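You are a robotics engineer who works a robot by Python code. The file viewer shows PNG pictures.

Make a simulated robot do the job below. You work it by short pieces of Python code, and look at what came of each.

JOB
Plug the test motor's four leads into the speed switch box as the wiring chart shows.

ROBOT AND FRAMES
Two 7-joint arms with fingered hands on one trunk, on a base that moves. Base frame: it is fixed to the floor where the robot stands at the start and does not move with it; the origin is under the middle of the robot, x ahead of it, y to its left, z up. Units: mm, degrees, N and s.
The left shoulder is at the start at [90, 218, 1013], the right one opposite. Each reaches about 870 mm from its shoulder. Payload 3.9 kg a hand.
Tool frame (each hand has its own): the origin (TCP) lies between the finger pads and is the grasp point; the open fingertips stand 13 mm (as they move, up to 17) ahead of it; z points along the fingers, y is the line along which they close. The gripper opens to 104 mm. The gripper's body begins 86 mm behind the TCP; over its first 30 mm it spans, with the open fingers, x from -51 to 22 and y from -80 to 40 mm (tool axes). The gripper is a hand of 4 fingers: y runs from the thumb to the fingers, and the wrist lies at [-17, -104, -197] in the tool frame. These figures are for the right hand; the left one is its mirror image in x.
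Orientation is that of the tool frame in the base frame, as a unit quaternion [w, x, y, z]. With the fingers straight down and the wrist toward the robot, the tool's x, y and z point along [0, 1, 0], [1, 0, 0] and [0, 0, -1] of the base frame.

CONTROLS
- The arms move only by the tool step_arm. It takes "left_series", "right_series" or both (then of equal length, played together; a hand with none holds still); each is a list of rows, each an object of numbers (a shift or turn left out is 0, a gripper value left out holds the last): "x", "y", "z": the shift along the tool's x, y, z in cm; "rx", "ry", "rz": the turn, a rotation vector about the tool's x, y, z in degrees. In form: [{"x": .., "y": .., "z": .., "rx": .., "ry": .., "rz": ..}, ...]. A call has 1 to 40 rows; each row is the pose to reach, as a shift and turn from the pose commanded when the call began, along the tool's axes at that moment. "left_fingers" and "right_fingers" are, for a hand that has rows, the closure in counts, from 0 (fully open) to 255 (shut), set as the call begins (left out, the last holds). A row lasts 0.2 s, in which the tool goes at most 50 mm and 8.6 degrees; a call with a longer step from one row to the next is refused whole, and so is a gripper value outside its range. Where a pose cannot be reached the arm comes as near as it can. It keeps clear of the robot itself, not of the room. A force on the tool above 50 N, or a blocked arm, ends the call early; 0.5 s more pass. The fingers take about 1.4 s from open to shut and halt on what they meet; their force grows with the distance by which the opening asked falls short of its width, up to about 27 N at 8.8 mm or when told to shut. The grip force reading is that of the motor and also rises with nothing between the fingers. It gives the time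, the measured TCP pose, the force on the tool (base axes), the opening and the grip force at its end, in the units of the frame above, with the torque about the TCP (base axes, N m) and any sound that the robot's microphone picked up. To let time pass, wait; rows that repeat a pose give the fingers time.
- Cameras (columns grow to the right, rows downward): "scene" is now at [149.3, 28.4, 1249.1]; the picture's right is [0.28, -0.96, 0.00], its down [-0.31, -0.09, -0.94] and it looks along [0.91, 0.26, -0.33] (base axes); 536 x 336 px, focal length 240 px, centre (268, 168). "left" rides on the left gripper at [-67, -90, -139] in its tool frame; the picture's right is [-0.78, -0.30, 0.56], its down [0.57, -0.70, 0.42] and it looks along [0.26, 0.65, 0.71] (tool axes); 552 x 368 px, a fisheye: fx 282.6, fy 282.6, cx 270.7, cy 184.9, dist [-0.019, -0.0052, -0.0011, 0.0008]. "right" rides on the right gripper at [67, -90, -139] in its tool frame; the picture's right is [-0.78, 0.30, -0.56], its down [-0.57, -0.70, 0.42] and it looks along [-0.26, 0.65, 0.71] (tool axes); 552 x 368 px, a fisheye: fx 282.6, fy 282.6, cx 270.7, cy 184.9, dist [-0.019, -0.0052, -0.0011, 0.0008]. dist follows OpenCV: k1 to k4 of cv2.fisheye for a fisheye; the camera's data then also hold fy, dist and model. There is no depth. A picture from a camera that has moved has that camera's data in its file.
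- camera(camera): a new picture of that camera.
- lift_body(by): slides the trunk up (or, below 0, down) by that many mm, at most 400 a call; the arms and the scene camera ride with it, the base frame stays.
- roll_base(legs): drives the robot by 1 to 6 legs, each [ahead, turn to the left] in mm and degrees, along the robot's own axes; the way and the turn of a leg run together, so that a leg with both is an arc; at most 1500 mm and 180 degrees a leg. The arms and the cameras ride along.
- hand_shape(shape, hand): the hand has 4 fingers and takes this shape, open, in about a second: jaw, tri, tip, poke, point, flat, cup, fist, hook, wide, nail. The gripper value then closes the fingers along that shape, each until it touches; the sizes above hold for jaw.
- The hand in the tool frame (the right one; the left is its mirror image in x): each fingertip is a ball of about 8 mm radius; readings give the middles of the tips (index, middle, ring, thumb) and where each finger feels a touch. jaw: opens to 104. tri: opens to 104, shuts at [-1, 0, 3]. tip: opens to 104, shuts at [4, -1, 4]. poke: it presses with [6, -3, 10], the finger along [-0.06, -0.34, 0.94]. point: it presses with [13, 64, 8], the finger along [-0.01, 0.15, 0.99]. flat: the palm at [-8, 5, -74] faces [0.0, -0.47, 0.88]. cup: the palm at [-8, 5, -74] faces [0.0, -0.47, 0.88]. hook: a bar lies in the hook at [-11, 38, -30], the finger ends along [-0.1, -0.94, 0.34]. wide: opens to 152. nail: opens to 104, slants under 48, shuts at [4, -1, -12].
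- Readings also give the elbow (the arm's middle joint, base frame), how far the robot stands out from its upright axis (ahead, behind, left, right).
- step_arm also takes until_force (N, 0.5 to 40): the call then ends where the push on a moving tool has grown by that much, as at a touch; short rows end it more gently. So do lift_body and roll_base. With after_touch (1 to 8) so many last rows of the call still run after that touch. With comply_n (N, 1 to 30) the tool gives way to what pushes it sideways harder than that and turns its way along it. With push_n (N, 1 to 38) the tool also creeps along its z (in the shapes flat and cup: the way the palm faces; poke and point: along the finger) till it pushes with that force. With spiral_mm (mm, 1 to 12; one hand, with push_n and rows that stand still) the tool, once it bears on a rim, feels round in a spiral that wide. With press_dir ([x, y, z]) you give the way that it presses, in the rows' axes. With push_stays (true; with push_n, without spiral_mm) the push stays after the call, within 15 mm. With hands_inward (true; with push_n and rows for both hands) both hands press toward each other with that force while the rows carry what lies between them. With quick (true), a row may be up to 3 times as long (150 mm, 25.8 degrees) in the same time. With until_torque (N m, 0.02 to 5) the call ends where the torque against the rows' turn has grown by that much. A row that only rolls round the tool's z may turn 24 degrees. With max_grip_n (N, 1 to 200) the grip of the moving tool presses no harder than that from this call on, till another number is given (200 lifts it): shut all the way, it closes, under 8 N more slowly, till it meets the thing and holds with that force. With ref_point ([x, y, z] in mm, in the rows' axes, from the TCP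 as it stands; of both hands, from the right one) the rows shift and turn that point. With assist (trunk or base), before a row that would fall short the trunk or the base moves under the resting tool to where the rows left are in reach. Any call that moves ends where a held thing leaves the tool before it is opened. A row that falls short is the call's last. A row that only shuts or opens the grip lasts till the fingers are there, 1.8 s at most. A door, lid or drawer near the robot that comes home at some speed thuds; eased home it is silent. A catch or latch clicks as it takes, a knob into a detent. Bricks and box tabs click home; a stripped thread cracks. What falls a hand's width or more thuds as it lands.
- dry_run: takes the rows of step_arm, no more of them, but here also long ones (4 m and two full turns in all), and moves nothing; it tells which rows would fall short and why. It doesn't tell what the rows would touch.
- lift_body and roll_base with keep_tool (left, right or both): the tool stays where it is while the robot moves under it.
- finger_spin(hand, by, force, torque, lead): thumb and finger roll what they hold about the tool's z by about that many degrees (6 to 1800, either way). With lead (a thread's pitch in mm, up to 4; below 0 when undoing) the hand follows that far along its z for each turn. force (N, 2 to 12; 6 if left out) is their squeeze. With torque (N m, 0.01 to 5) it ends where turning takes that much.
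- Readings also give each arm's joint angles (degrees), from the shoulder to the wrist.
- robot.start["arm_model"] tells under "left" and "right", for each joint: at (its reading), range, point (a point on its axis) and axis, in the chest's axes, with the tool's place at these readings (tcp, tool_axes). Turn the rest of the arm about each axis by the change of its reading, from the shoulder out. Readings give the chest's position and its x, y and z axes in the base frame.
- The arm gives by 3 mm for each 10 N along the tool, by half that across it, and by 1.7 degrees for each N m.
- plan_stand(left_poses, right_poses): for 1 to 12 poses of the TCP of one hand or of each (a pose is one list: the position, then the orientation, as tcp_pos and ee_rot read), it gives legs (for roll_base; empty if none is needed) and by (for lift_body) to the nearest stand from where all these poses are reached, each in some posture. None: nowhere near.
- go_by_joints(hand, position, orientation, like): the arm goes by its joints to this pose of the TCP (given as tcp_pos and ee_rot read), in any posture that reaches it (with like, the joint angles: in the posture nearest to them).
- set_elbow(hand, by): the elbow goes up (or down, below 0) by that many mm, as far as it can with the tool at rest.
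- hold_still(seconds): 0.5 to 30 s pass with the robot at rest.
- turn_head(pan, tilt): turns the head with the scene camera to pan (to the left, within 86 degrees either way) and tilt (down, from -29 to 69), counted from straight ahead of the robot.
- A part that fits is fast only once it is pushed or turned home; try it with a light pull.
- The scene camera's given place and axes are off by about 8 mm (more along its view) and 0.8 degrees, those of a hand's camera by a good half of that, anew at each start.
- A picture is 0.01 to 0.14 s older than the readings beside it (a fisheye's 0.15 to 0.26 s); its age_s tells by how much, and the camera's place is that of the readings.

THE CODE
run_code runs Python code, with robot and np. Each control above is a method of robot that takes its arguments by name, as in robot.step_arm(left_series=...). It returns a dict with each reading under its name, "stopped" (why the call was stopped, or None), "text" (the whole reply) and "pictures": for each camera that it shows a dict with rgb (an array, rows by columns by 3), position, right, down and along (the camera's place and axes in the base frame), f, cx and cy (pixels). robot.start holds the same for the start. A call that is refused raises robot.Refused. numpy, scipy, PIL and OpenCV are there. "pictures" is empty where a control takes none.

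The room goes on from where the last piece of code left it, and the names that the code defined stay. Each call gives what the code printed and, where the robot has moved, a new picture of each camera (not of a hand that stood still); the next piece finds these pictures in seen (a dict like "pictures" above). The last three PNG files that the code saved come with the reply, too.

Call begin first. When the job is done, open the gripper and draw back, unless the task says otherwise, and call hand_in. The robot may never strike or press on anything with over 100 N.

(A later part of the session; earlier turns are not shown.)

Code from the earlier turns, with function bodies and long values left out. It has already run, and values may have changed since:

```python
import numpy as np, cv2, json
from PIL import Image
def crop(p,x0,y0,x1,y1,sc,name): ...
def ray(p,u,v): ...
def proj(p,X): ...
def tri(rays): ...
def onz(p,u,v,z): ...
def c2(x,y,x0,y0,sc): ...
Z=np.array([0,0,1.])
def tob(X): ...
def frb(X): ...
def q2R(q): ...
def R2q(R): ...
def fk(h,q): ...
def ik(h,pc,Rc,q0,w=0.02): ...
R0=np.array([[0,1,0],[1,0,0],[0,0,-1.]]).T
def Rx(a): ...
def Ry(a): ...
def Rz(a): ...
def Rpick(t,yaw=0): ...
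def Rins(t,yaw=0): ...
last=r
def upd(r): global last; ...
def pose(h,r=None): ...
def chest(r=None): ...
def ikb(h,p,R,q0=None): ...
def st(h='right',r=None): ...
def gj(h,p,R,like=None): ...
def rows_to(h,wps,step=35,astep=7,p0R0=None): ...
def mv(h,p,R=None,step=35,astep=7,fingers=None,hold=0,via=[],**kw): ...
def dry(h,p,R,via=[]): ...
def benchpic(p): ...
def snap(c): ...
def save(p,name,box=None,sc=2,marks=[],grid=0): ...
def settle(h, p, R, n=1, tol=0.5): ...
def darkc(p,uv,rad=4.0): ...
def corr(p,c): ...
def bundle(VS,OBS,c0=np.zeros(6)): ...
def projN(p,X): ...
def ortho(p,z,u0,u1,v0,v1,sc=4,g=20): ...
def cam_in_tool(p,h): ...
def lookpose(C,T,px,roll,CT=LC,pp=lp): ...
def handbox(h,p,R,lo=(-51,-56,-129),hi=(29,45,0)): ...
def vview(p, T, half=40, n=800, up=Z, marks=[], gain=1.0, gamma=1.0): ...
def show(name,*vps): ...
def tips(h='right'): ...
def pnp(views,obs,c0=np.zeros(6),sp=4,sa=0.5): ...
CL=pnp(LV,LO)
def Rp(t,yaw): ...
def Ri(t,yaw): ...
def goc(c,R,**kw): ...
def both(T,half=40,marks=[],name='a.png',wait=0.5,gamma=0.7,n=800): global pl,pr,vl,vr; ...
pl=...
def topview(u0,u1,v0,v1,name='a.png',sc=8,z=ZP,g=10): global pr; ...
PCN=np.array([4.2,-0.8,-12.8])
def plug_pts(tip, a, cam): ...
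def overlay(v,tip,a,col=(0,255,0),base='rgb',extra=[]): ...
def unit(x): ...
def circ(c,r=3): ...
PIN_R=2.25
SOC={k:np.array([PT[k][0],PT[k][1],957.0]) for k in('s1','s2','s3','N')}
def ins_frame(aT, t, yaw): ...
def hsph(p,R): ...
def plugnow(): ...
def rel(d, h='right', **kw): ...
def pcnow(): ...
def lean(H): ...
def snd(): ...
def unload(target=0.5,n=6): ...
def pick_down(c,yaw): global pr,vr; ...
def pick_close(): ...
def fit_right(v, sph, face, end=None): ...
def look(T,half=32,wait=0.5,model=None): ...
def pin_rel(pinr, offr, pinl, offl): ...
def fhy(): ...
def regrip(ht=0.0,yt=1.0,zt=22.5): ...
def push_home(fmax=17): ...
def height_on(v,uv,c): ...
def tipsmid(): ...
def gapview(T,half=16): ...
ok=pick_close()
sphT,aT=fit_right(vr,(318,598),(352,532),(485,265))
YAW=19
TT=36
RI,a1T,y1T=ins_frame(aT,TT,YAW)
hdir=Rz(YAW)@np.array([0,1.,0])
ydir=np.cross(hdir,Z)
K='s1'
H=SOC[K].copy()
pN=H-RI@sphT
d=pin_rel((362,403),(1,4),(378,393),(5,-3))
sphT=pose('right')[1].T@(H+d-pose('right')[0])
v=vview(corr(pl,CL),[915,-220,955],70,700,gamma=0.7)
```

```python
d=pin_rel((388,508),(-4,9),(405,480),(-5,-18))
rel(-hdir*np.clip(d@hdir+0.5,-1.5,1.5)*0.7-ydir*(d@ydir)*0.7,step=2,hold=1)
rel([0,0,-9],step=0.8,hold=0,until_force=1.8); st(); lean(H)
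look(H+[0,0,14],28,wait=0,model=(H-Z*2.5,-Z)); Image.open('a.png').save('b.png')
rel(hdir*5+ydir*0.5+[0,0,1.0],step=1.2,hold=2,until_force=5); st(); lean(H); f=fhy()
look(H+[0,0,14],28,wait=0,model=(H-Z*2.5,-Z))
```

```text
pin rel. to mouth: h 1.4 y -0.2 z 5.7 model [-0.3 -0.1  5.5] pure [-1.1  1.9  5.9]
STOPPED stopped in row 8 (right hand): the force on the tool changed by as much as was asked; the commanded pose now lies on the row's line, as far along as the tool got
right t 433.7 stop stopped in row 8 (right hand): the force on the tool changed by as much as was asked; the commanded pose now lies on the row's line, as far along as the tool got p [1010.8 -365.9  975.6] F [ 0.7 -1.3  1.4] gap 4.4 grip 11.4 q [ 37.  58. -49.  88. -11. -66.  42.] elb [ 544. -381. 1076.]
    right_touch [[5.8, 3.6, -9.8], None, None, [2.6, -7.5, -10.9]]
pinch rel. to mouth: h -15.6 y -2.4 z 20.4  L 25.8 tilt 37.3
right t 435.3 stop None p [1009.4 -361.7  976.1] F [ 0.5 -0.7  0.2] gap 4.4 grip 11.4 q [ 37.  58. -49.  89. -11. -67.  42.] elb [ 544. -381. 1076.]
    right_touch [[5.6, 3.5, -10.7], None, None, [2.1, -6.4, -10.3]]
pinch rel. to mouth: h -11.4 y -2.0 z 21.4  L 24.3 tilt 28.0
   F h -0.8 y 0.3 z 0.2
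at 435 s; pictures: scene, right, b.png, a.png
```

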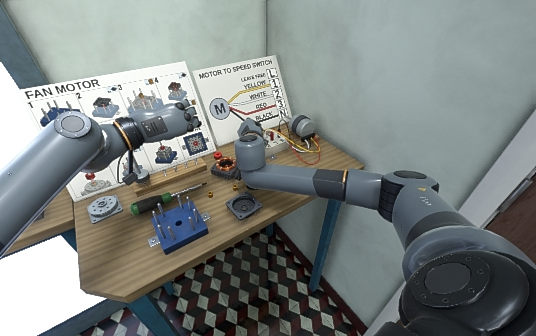

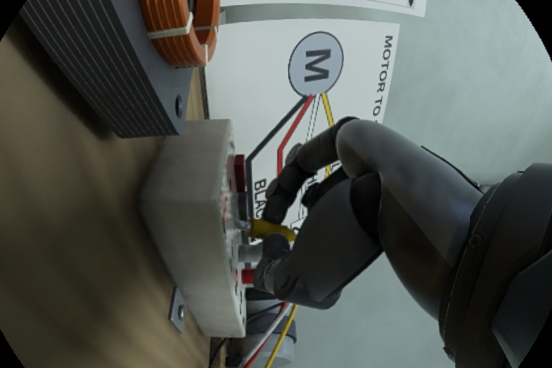

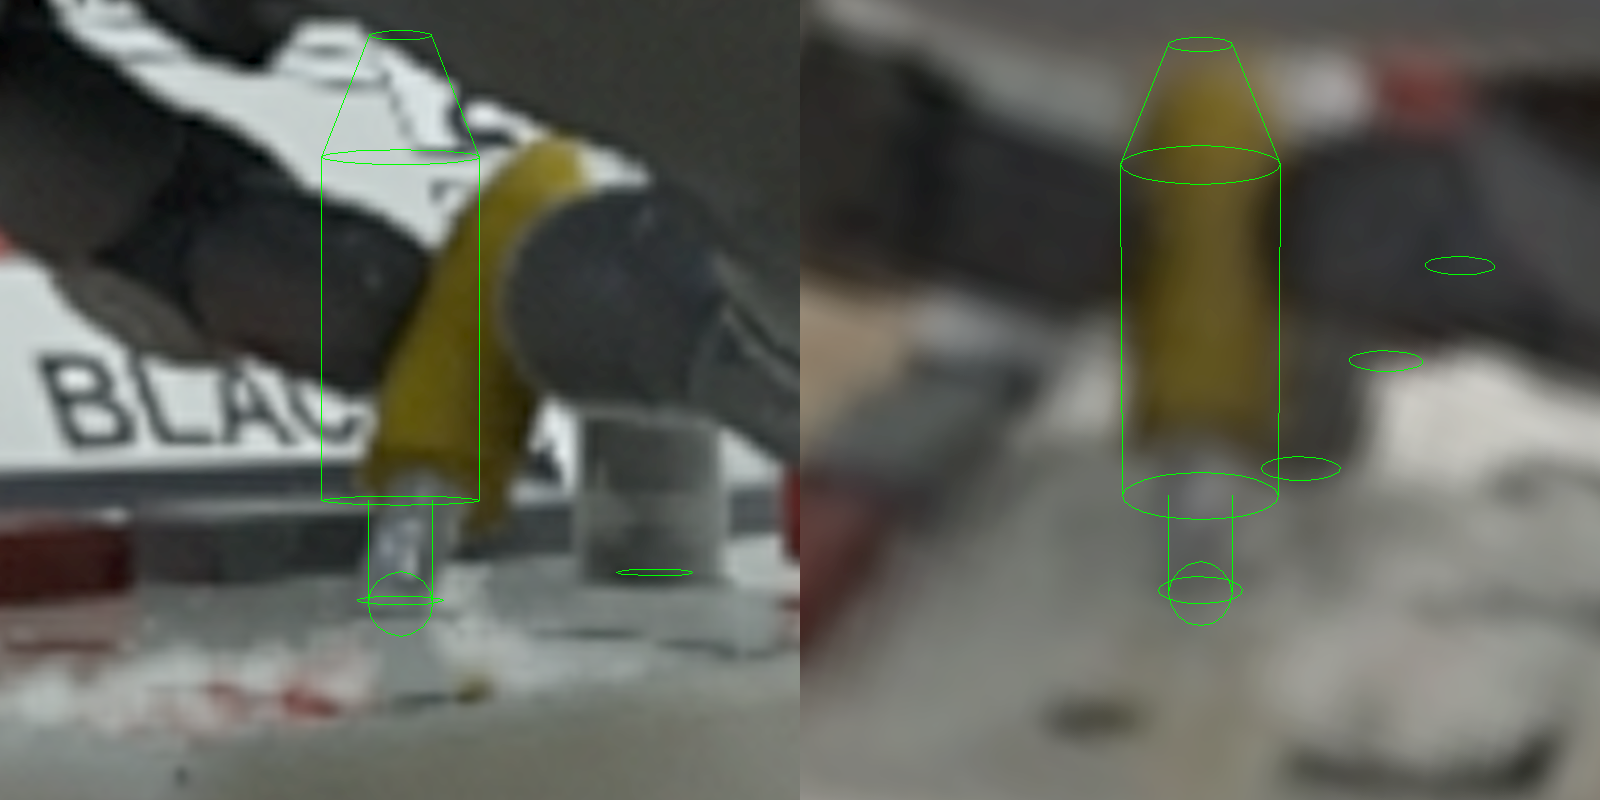

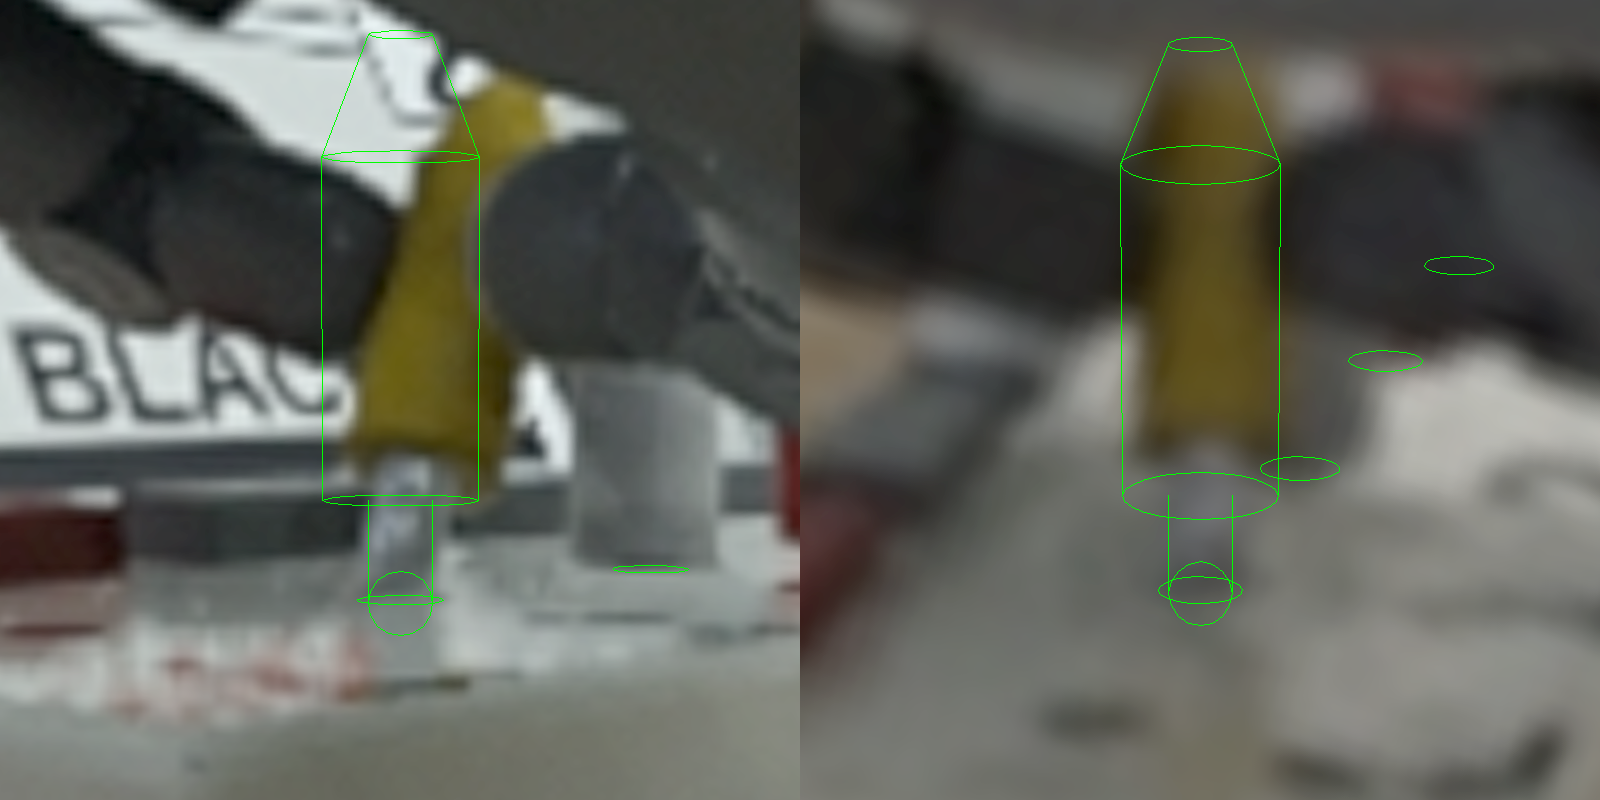

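```python
rel([0,0,-1.5],step=0.8,hold=2); st(); lean(H); f=fhy()
rel(hdir*4.5+ydir*0.4+[0,0,0.8],step=1.2,hold=2,until_force=5); st(); lean(H); f=fhy()
look(H+[0,0,14],28,wait=0,model=(H-Z*2.5,-Z))
```

```text
right t 436.2 stop None p [1009.9 -359.6  975.3] F [ 0.2 -1.4  1.6] gap 4.4 grip 10.6 q [ 37.  58. -49.  89. -11. -67.  42.] elb [ 545. -377. 1076.]
    right_touch [[6.8, 3.5, -10.3], None, None, [1.8, -6.5, -10.4]]
pinch rel. to mouth: h -9.4 y -0.7 z 20.2  L 22.3 tilt 24.9
   F h -1.4 y -0.3 z 1.6
right t 437.6 stop None p [1009.3 -358.6  976.5] F [ 0.4 -2.9  1.9] gap 4.2 grip 11.2 q [ 37.  58. -49.  89. -12. -67.  42.] elb [ 544. -377. 1075.]
    right_touch [[5.0, 2.6, -8.6], None, None, [2.6, -7.3, -9.9]]
pinch rel. to mouth: h -9.2 y -1.9 z 20.9  L 22.9 tilt 23.8
   F h -2.9 y -0.5 z 1.9
at 438 s; pictures: scene, a.png
```

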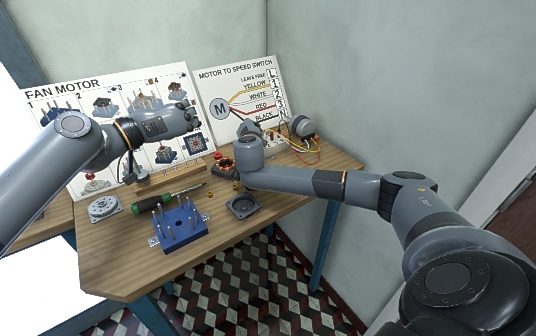

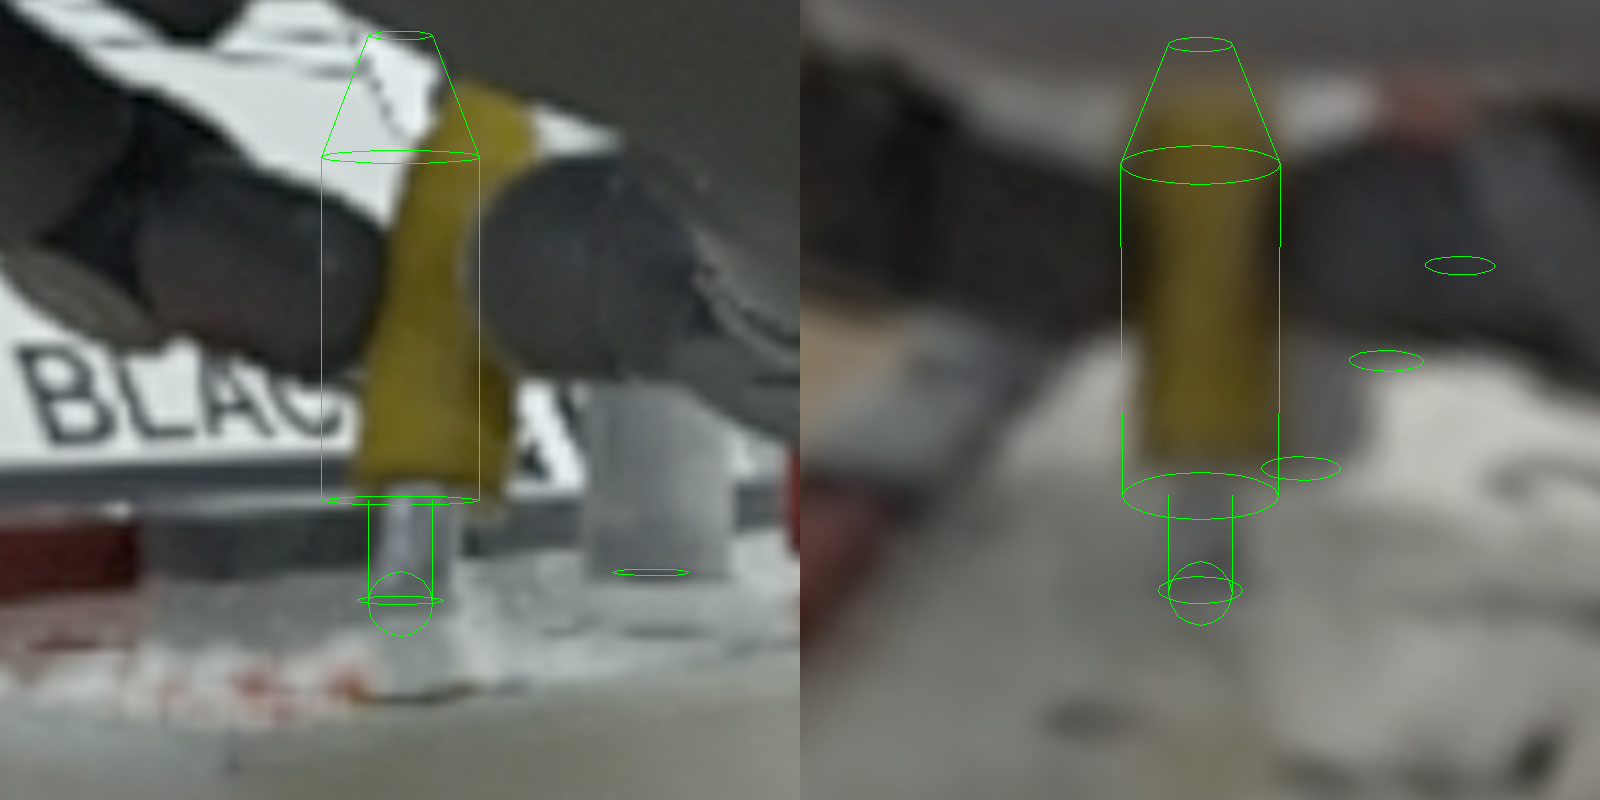

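```python
rel(hdir*4.5+ydir*0.3+[0,0,0.7],step=1.2,hold=2,until_force=4); st(); lean(H); f=fhy()
d=pcnow()-H
if f@hdir<-1.0:
    rel(hdir*np.clip(0.0-d@hdir,0,4.5)+ydir*np.clip(-0.7-d@ydir,-1,1)*0.5+[0,0,-0.3],step=1.2,hold=2,until_force=4); st(); lean(H); fhy()
look(H+[0,0,14],28,wait=0,model=(H-Z*2.5,-Z))
```

```text
right t 439.0 stop None p [1007.9 -353.3  976.6] F [ 0.3 -3.5  1.9] gap 3.8 grip 11.0 q [ 37.  58. -49.  90. -12. -68.  42.] elb [ 542. -375. 1075.]
    right_touch [[4.8, 2.6, -9.2], None, None, [1.7, -8.4, -8.1]]
pinch rel. to mouth: h -4.5 y -2.3 z 20.9  L 21.5 tilt 12.0
   F h -3.4 y -0.9 z 1.9
right t 440.4 stop None p [1007.3 -349.4  976.4] F [ 0.3 -2.7  1.7] gap 4.3 grip 11.2 q [ 37.  57. -49.  90. -12. -69.  42.] elb [ 546. -378. 1072.]
    right_touch [[3.8, 3.4, -8.2], None, None, [2.0, -8.0, -7.8]]
pinch rel. to mouth: h -1.4 y -1.1 z 20.8  L 20.9 tilt 3.9
   F h -2.7 y -0.6 z 1.7
at 440 s; pictures: scene, right, a.png
```

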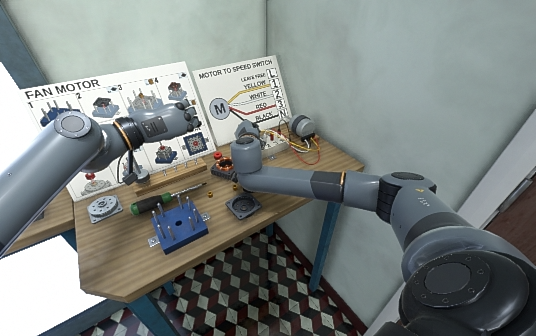

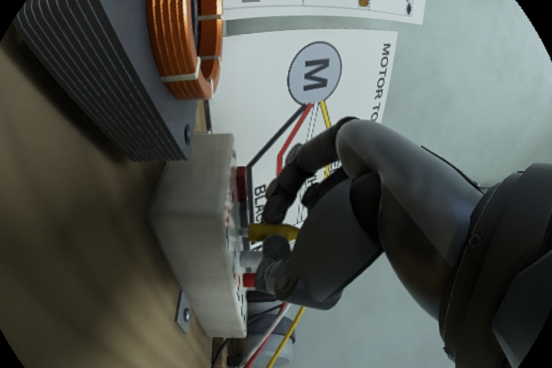

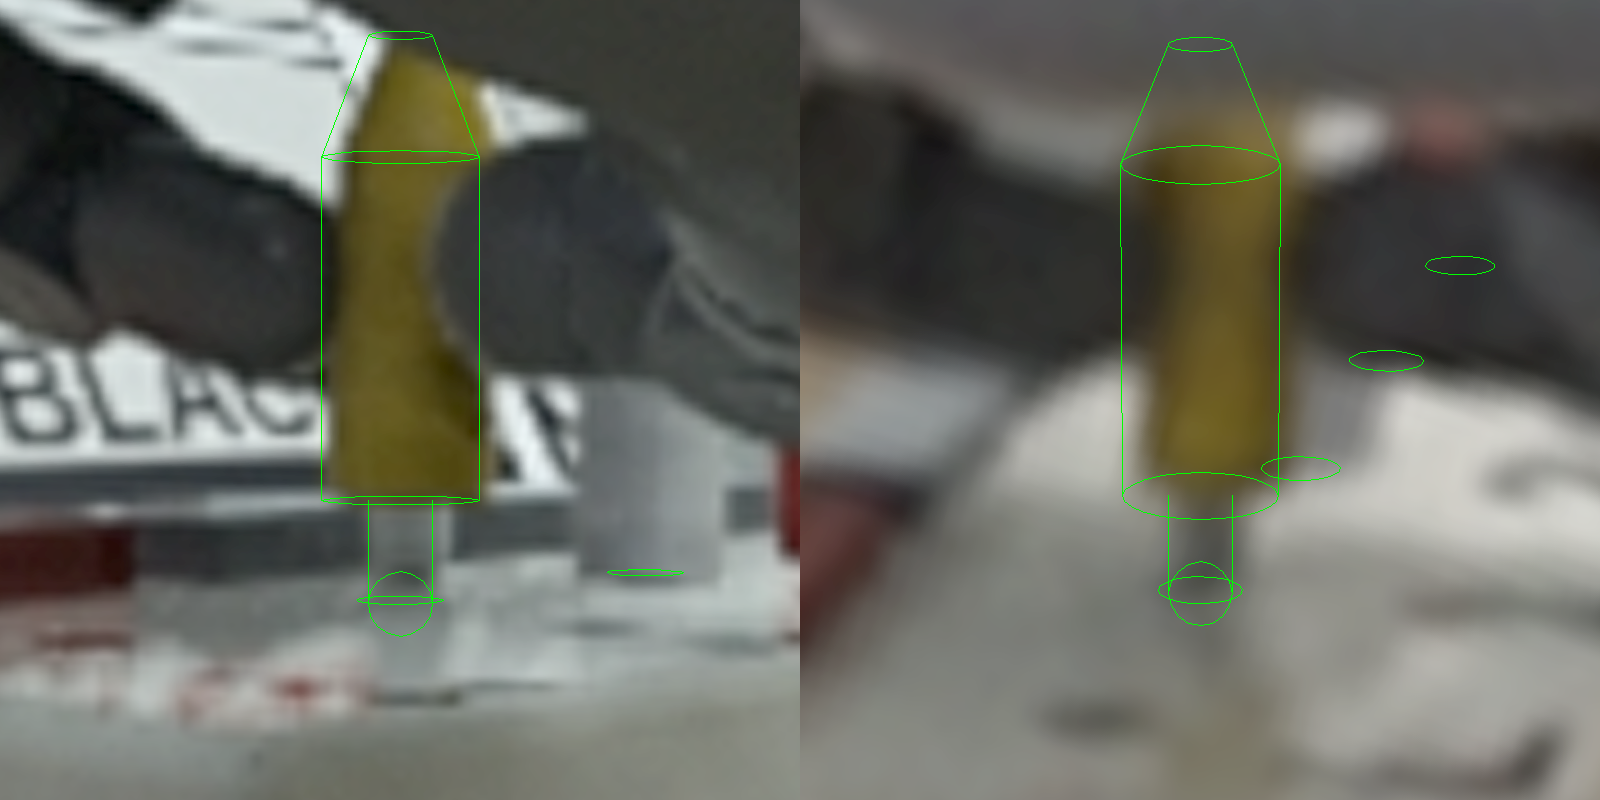

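```python
rel(hdir*0.3+ydir*0.8+[0,0,-4],step=1.0,hold=2); st(); lean(H); f=fhy(); snd()
for i in range(3):
    if f[2]>8.6: break
    rel(hdir*np.clip((f@hdir+1.5)*0.4,-1,0.5)+[0,0,-min(4,10-f[2])],step=1.0,hold=2); st(); lean(H); f=fhy(); snd()
look(H+[0,0,14],28,wait=0.5,model=(H-Z*5.5,-Z))
```

```text
right t 441.9 stop None p [1006.8 -347.6  973.7] F [-1.7 -1.7  4.3] gap 4.3 grip 11.2 q [ 37.  57. -50.  90. -12. -69.  42.] elb [ 545. -374. 1074.]
    right_touch [[4.7, 3.4, -8.2], None, None, [3.4, -9.4, -6.4]]
pinch rel. to mouth: h 0.6 y -1.2 z 16.6  L 16.6 tilt -2.0
   F h -1.1 y -2.2 z 4.3
right t 443.4 stop None p [1006.2 -345.7  972.4] F [-0.9 -2.8  7.8] gap 4.7 grip 10.8 q [ 37.  56. -50.  90. -13. -69.  42.] elb [ 545. -374. 1070.]
    right_touch [[3.7, 3.2, -6.7], None, None, [2.6, -10.0, -7.4]]
pinch rel. to mouth: h 2.0 y -1.9 z 15.7  L 16.0 tilt -7.4
   F h -2.4 y -1.8 z 7.8
right t 444.5 stop None p [1005.9 -345.9  970.6] F [-2.1 -2.   9.7] gap 4.6 grip 11.4 q [ 37.  56. -50.  90. -13. -68.  42.] elb [ 545. -374. 1070.]
    right_touch [[3.9, 3.8, -6.4], None, None, [2.7, -8.4, -7.1]]
pinch rel. to mouth: h 1.5 y -1.2 z 14.0  L 14.1 tilt -6.1
   F h -1.2 y -2.6 z 9.7
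at 445 s; pictures: scene, right, a.png
```

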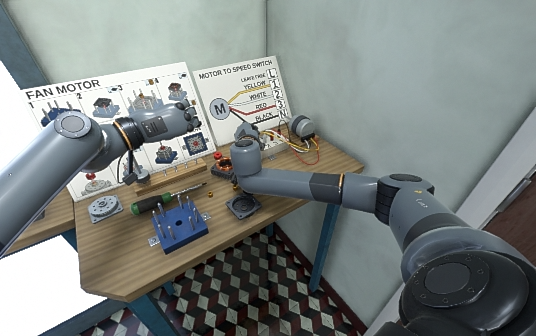

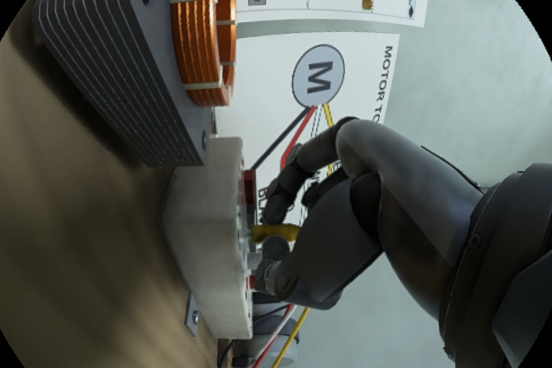

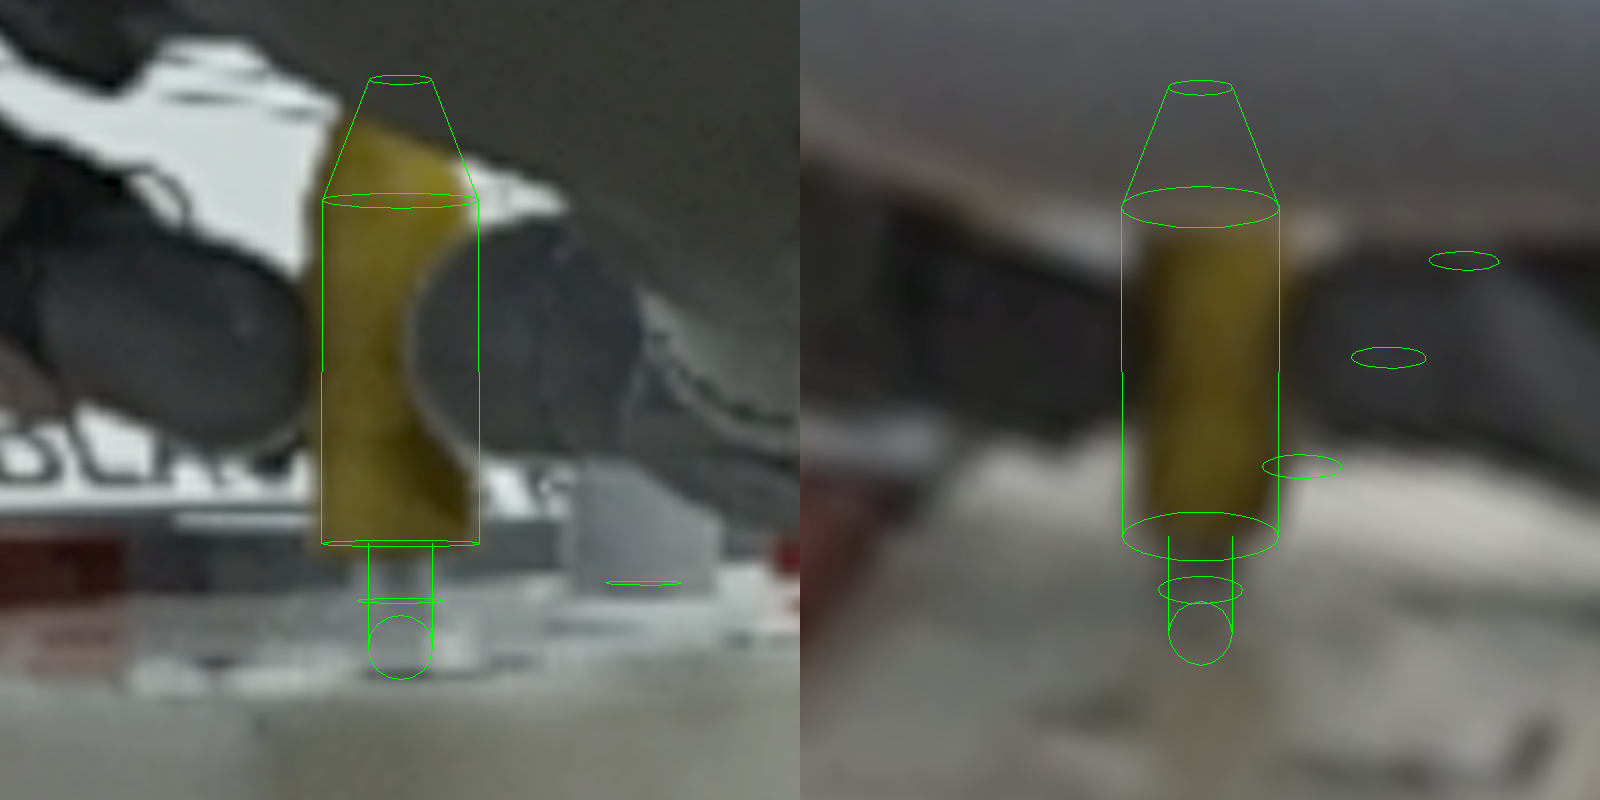

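```python
unload(1.5); fhy()
upd(robot.step_arm(right_series=[{}]*5,right_fingers=207)); st()
rel([0,0,6.5],step=4,hold=2); st()
both(H+[0,0,15],32,name='a.png',wait=0.5,marks=list(tips()[[0,3]])+[H+[0,0,22]]); st(); t=tips()[[0,3]]-H; print(t@hdir,t@ydir,t[:,2])
```

```text
right t 446.5 stop None p [1006.4 -347.3  971.6] F [-2.6 -1.1  1.7] gap 4.6 grip 11.1 q [ 37.  57. -50.  90. -12. -69.  42.] elb [ 547. -375. 1072.]
    right_touch [[5.0, 3.1, -7.1], None, None, [2.8, -9.8, -7.0]]
   F h -0.2 y -2.8 z 1.7
right t 448.5 stop None p [1008.6 -347.3  971.1] F [-0.6 -0.   0.6] gap 19.7 grip 0.0 q [ 37.  57. -50.  90. -12. -68.  42.] elb [ 547. -375. 1072.]
right t 449.8 stop None p [1006.5 -346.4  977.7] F [-0.  -0.5 -0.1] gap 19.7 grip 0.0 q [ 37.  57. -49.  91. -12. -69.  41.] elb [ 544. -377. 1075.]
right t 450.3 stop None p [1006.5 -346.2  977.6] F [0.1 0.1 0.2] gap 19.7 grip 0.0 q [ 37.  57. -49.  91. -12. -69.  41.] elb [ 544. -377. 1075.]
[4.2 8.3] [ 18.7 -16.9] [25.4 21.1]
at 450 s; pictures: scene, right, a.png
```

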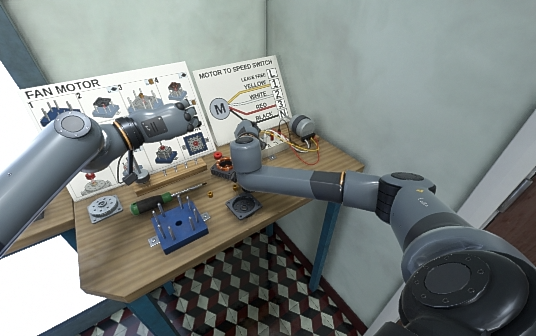

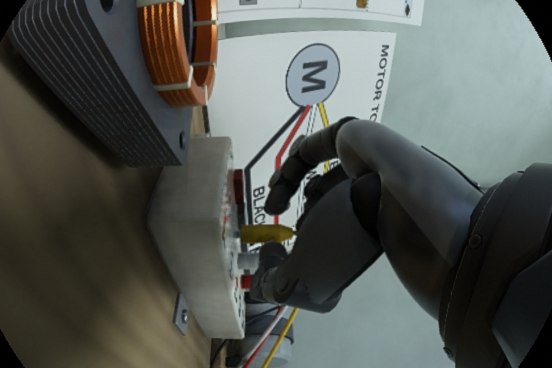

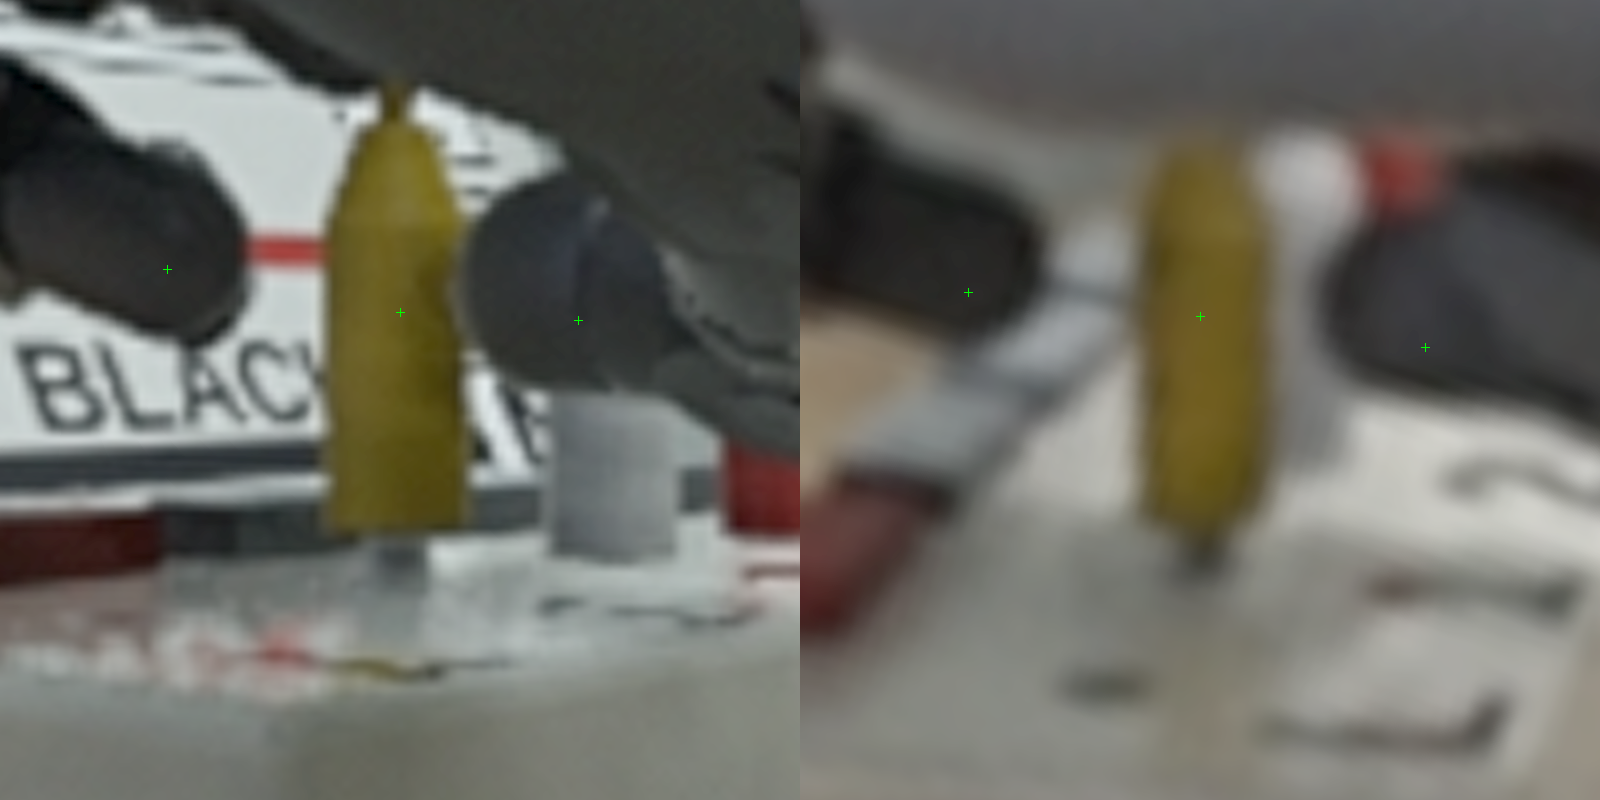

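```python
regrip(ht=0.7,yt=1.4,zt=22.0)
both(H+[0,0,15],32,name='b.png',wait=0)
if last['right_touch'][0] is not None and last['right_touch'][3] is not None and abs((last['right_touch'][0][2]+last['right_touch'][3][2])/2+12.5)<2.5:
    print('snapped',push_home())
    both(H+[0,0,15],32,name='a.png',wait=0.5)
```

```text
tips mid 1.7979694017063201 3.3134712709114447 22.16945111147345
right t 455.4 stop None p [1010.6 -350.2  976.6] F [-0.2 -0.   0. ] gap 2.7 grip 10.0 q [ 37.  57. -49.  89. -12. -68.  41.] elb [ 544. -375. 1073.]
    right_touch [[4.9, 0.8, -10.4], None, None, [1.8, -10.0, -10.2]]
   F h 0.0 y -0.2 z 0.0
right t 456.8 stop None p [1011.1 -350.5  974.9] F [-0.1 -0.2  3.5] gap 2.4 grip 21.9 q [ 37.  56. -49.  89. -12. -68.  42.] elb [ 548. -374. 1074.]
    right_touch [[5.2, 0.1, -8.0], None, None, [2.4, -10.5, -8.4]]
right t 458.1 stop None p [1011.4 -350.1  974.6] F [ 1.6 -1.1  6.6] gap 2.3 grip 22.8 q [ 37.  56. -49.  89. -12. -68.  42.] elb [ 545. -372. 1072.]
    right_touch [[5.5, 1.3, -8.7], None, None, [1.9, -9.1, -8.6]]
right t 459.4 stop None p [1011.1 -350.9  972. ] F [ 1.4 -1.3  9.7] gap 2.3 grip 21.8 q [ 37.  56. -49.  88. -13. -68.  42.] elb [ 550. -370. 1069.]
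    right_touch [[5.4, 0.4, -9.1], None, None, [1.2, -9.6, -8.6]]
right t 460.5 stop None p [1011.2 -351.4  971.7] F [ 1.3 -1.  11.7] gap 2.7 grip 21.6 q [ 37.  56. -49.  88. -13. -67.  42.] elb [ 550. -370. 1069.]
    right_touch [[5.1, 0.5, -8.3], None, None, [1.4, -9.8, -9.4]]
right t 461.6 stop None p [1012.  -351.5  972.8] F [-0.3 -0.6 14.3] gap 3.0 grip 22.2 q [ 37.  56. -49.  88. -13. -67.  42.] elb [ 547. -371. 1070.]
    right_touch [[5.0, -0.7, -9.0], None, None, [0.4, -9.6, -9.6]]
right t 462.7 stop None p [1011.5 -351.1  971.5] F [ 0.1 -1.4 17.3] gap 2.8 grip 22.1 q [ 37.  56. -49.  88. -13. -67.  42.] elb [ 547. -371. 1070.]
    right_touch [[5.1, 1.6, -8.2], None, None, [2.1, -9.1, -9.2]]
snapped False
at 463 s; pictures: scene, right, b.png, a.png
```

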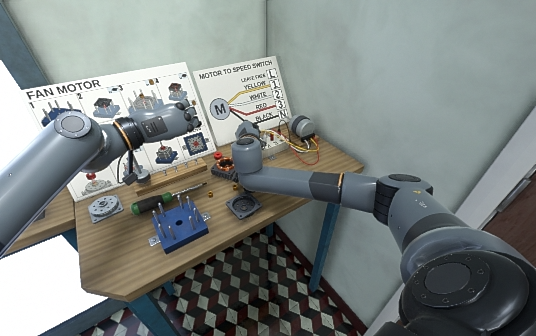

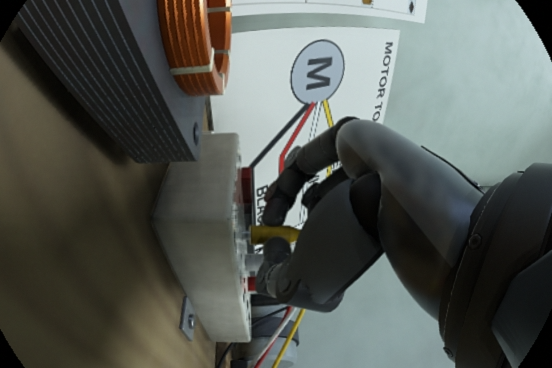

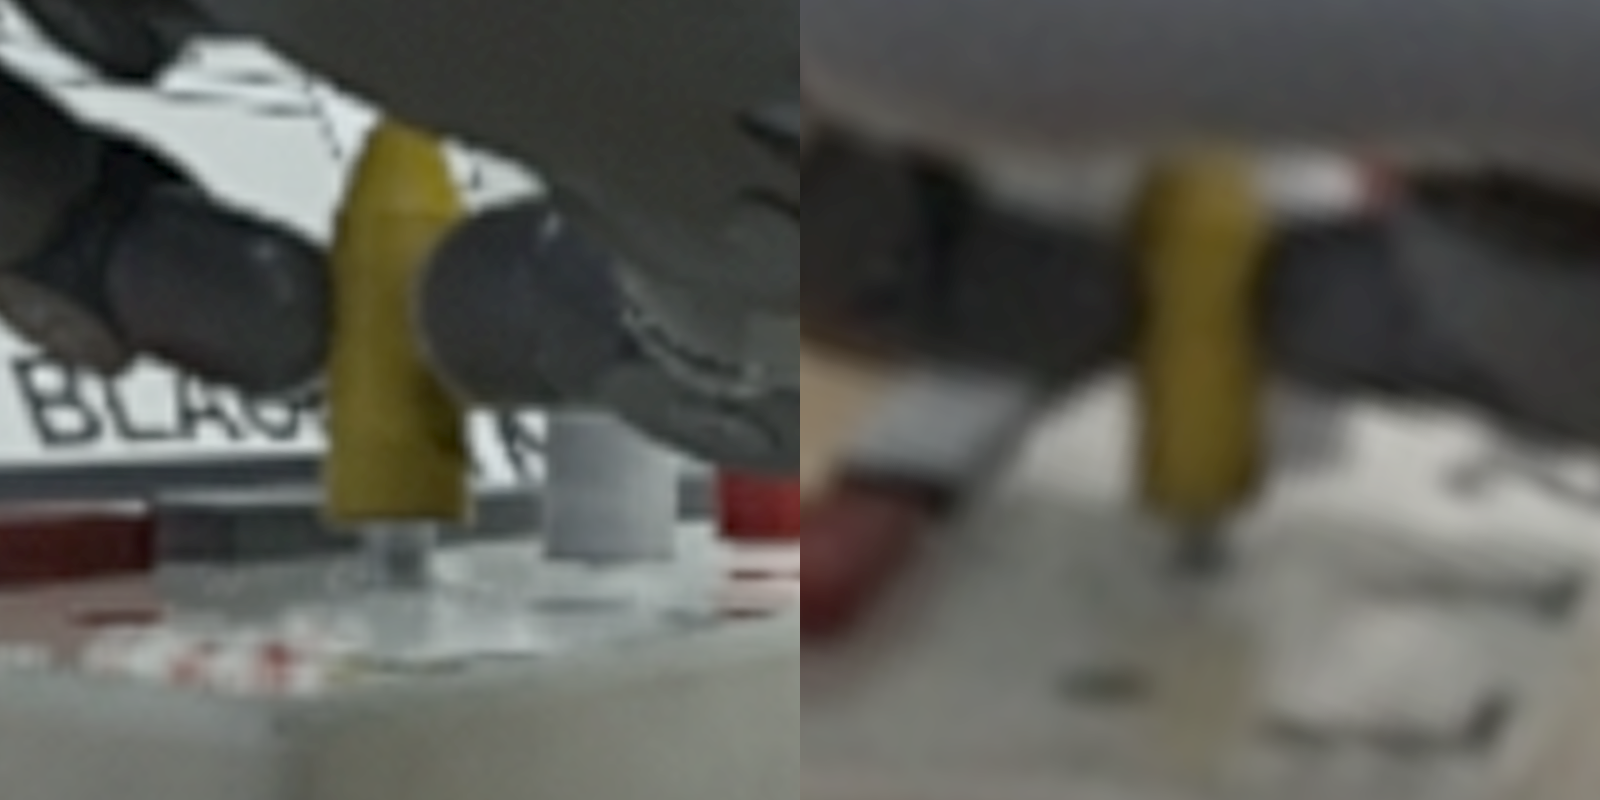

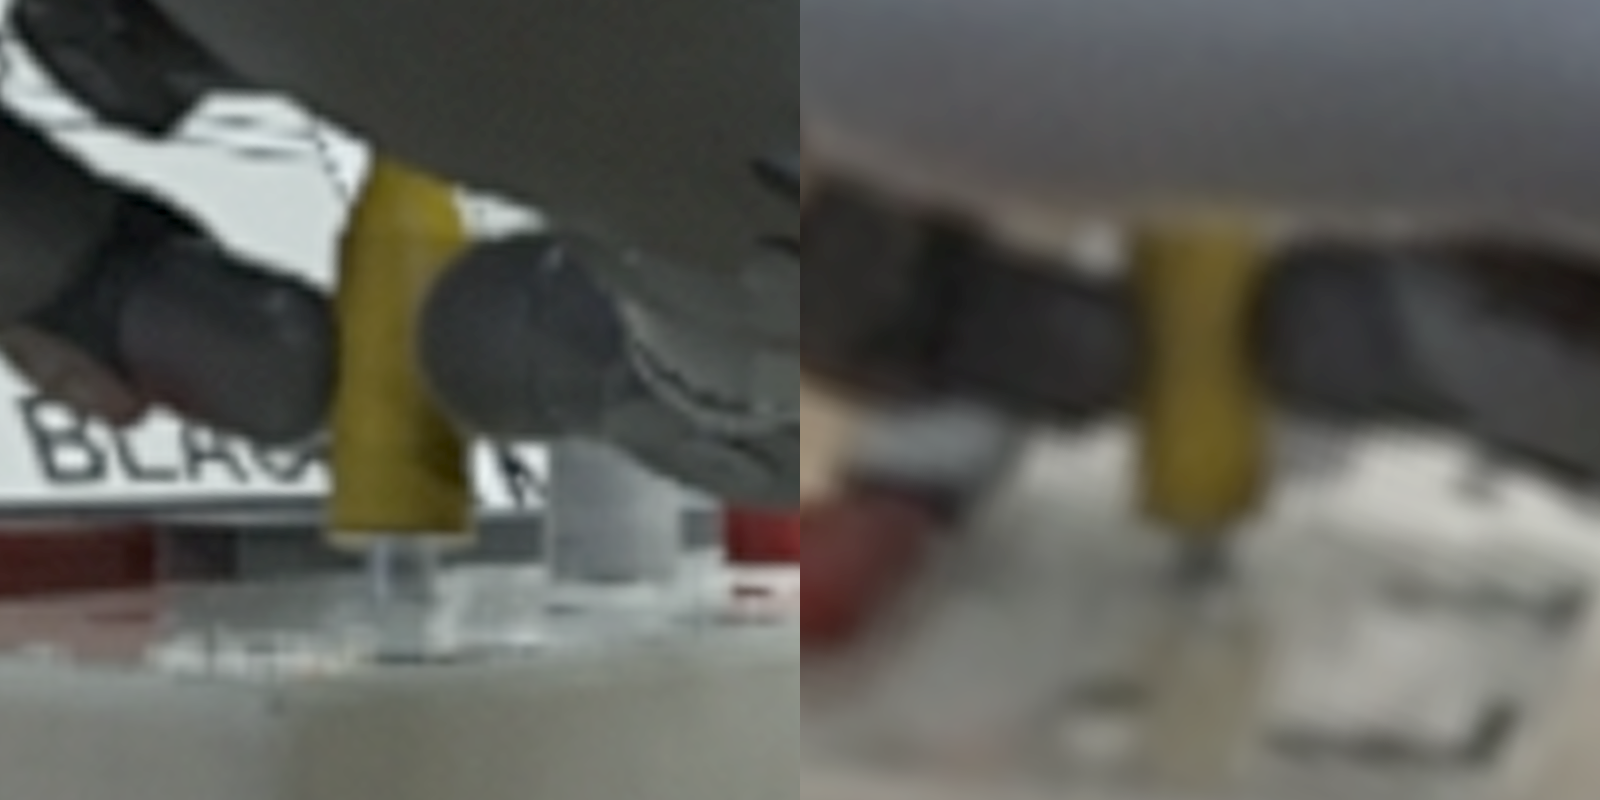

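```python
p,R=pose('right'); F=tob(last['right_mean force']); Tq=tob(last['right_wrist_torque'])
print('F',F,'T',Tq.round(3).tolist(),'line of action rel. to mouth',p+np.cross(F,Tq)/(F@F)*1000-H)
v=vview(corr(pl,CL),[915,-220,955],70,700,gamma=0.7); show('b.png',v)
unload(1.5); fhy()
upd(robot.step_arm(right_series=[{}]*5,right_fingers=207)); st()
rel([0,0,4],step=4,hold=2); st()
both(H+[0,0,15],32,name='a.png',wait=0.5,marks=list(tips()[[0,3]])+[H+[0,0,22]]); st(); t=tips()[[0,3]]-H; print(t@hdir,t@ydir,t[:,2])
```

```text
F [-0.  -1.3 16.4] T [0.197, 0.085, 0.05] line of action rel. to mouth [ 2.   0.7 15.5]
right t 464.7 stop None p [1011.2 -352.1  972.7] F [-1.6  0.2  6.5] gap 2.5 grip 21.5 q [ 37.  56. -49.  88. -12. -67.  42.] elb [ 548. -373. 1072.]
    right_touch [[4.8, 0.7, -9.6], None, None, [3.0, -9.4, -9.0]]
right t 465.6 stop None p [1011.7 -351.7  975.1] F [-0.9 -0.2  2.3] gap 2.5 grip 22.2 q [ 37.  56. -49.  89. -12. -68.  41.] elb [ 545. -372. 1070.]
    right_touch [[5.8, 0.6, -9.6], None, None, [1.7, -10.4, -9.2]]
right t 466.3 stop None p [1011.4 -352.   975.6] F [-1.3 -0.8  3.1] gap 2.5 grip 22.2 q [ 37.  56. -49.  89. -12. -68.  41.] elb [ 545. -372. 1070.]
    right_touch [[6.6, 0.8, -10.2], None, None, [3.2, -10.2, -8.7]]
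right t 467.0 stop None p [1009.9 -352.7  975.2] F [-1.  -1.   1.4] gap 2.5 grip 22.2 q [ 37.  57. -49.  89. -12. -68.  41.] elb [ 546. -374. 1073.]
    right_touch [[6.4, 1.3, -10.2], None, None, [4.3, -10.3, -8.8]]
   F h -0.6 y -1.3 z 1.4
right t 469.1 stop None p [1010.3 -352.3  974.8] F [-0.5  0.1  0.4] gap 20.6 grip 0.1 q [ 37.  57. -49.  89. -12. -68.  41.] elb [ 546. -373. 1074.]
right t 469.8 stop None p [1011.3 -352.5  978.8] F [-0.5 -0.4  0.1] gap 20.6 grip 0.1 q [ 37.  57. -48.  89. -12. -68.  41.] elb [ 545. -371. 1072.]
right t 470.3 stop None p [1011.4 -352.6  978.8] F [-0.2  0.3 -0.2] gap 20.6 grip 0.0 q [ 37.  57. -48.  89. -12. -68.  41.] elb [ 545. -371. 1072.]
[-2.7  0.7] [ 21.5 -14.7] [27.4 22.7]
at 470 s; pictures: scene, right, b.png, a.png
```

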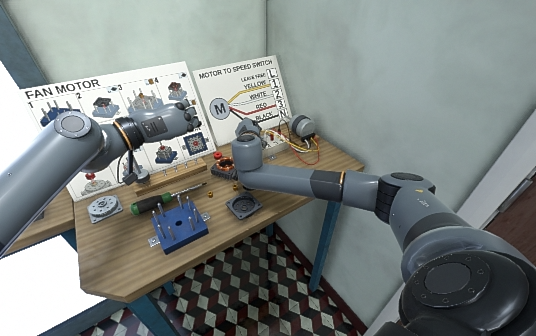

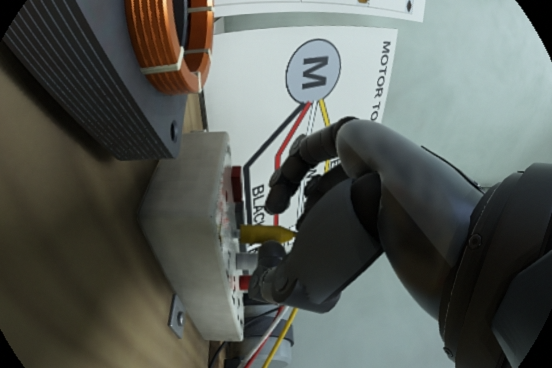

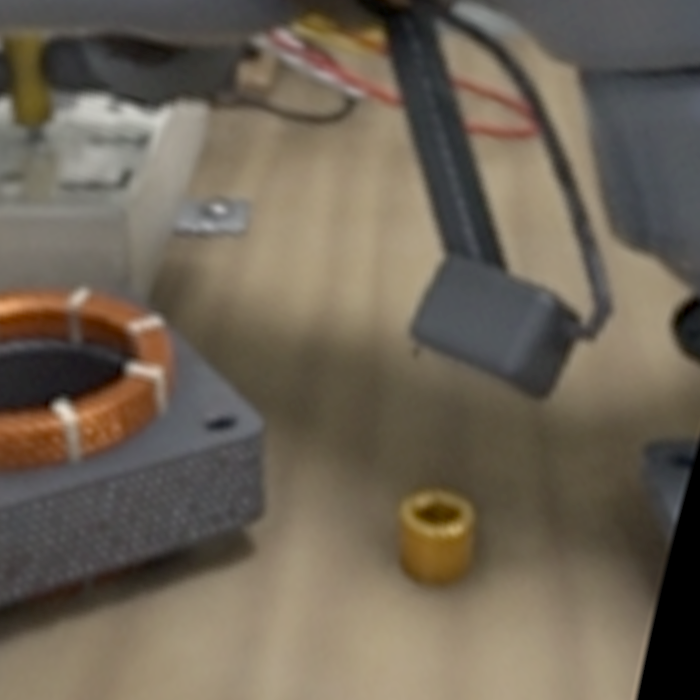

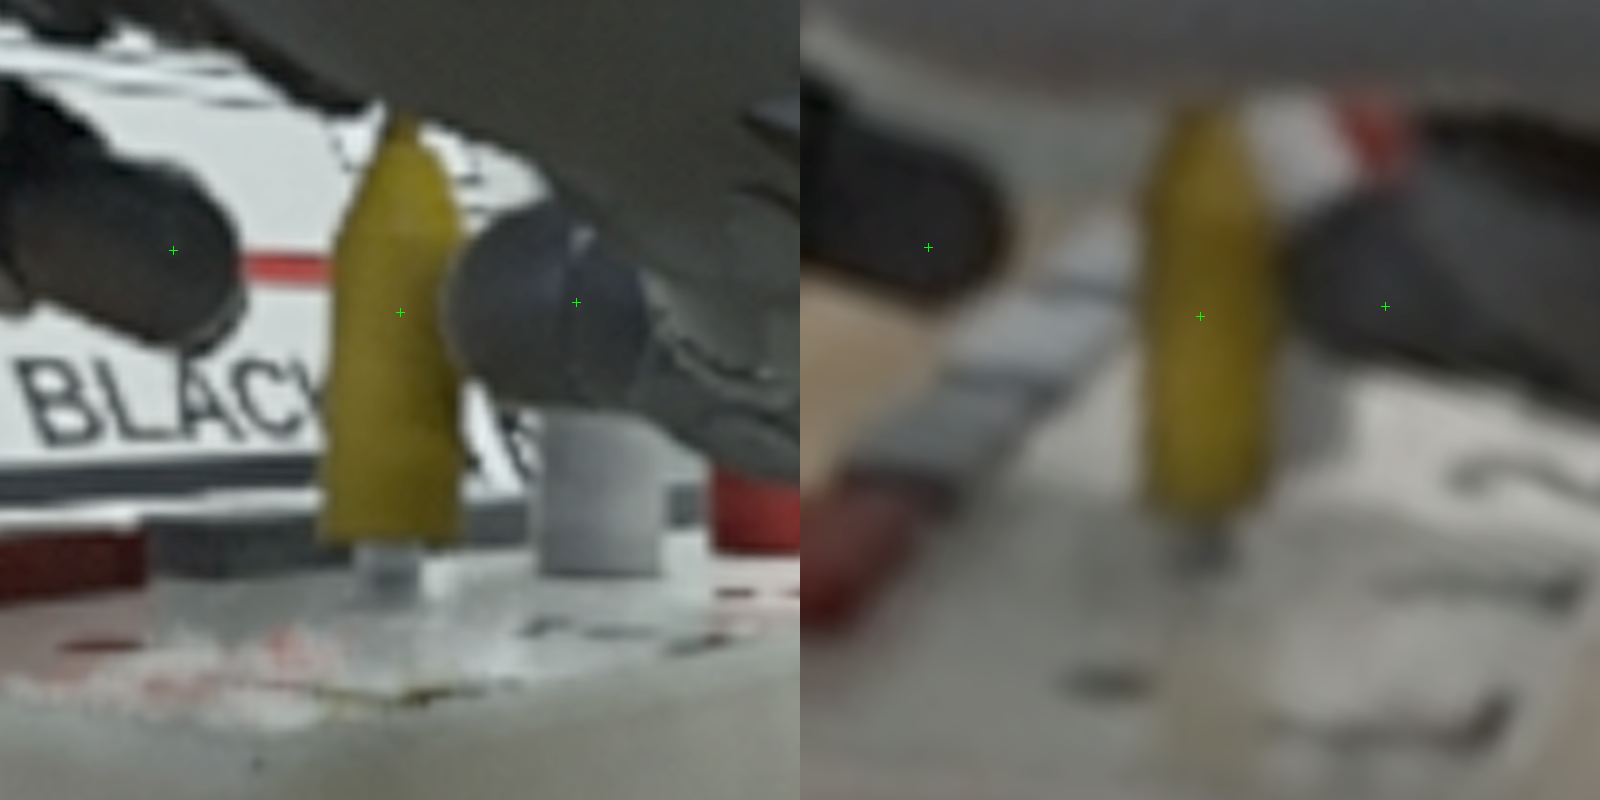

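```python
rel(-hdir*0.8-ydir*1.8+[0,0,-2],step=2,hold=3); t=tipsmid()-H; print(t@hdir,t@ydir,t[2])
upd(robot.step_arm(right_series=[{}]*9,right_fingers=255,max_grip_n=9)); st(); fhy()
look(H+[0,0,14],28,wait=0.5,model=(H-Z*5,-Z)); st()
```

```text
-2.7707107844768464 0.01787771667515797 23.16238501294572
right t 474.2 stop None p [1008.8 -355.1  976.7] F [0.2 0.7 0.4] gap 5.4 grip 4.0 q [ 37.  58. -49.  90. -11. -68.  42.] elb [ 543. -376. 1077.]
    right_touch [[5.8, 0.7, -12.6], None, None, [2.1, -9.8, -13.0]]
   F h 0.6 y 0.4 z 0.4
right t 474.7 stop None p [1008.8 -355.1  976.7] F [ 0.5  0.8 -0.1] gap 5.4 grip 4.0 q [ 37.  58. -49.  90. -11. -68.  42.] elb [ 543. -376. 1077.]
    right_touch [[5.9, 1.6, -12.6], None, None, [2.2, -10.3, -13.3]]
at 475 s; pictures: scene, right, a.png
```

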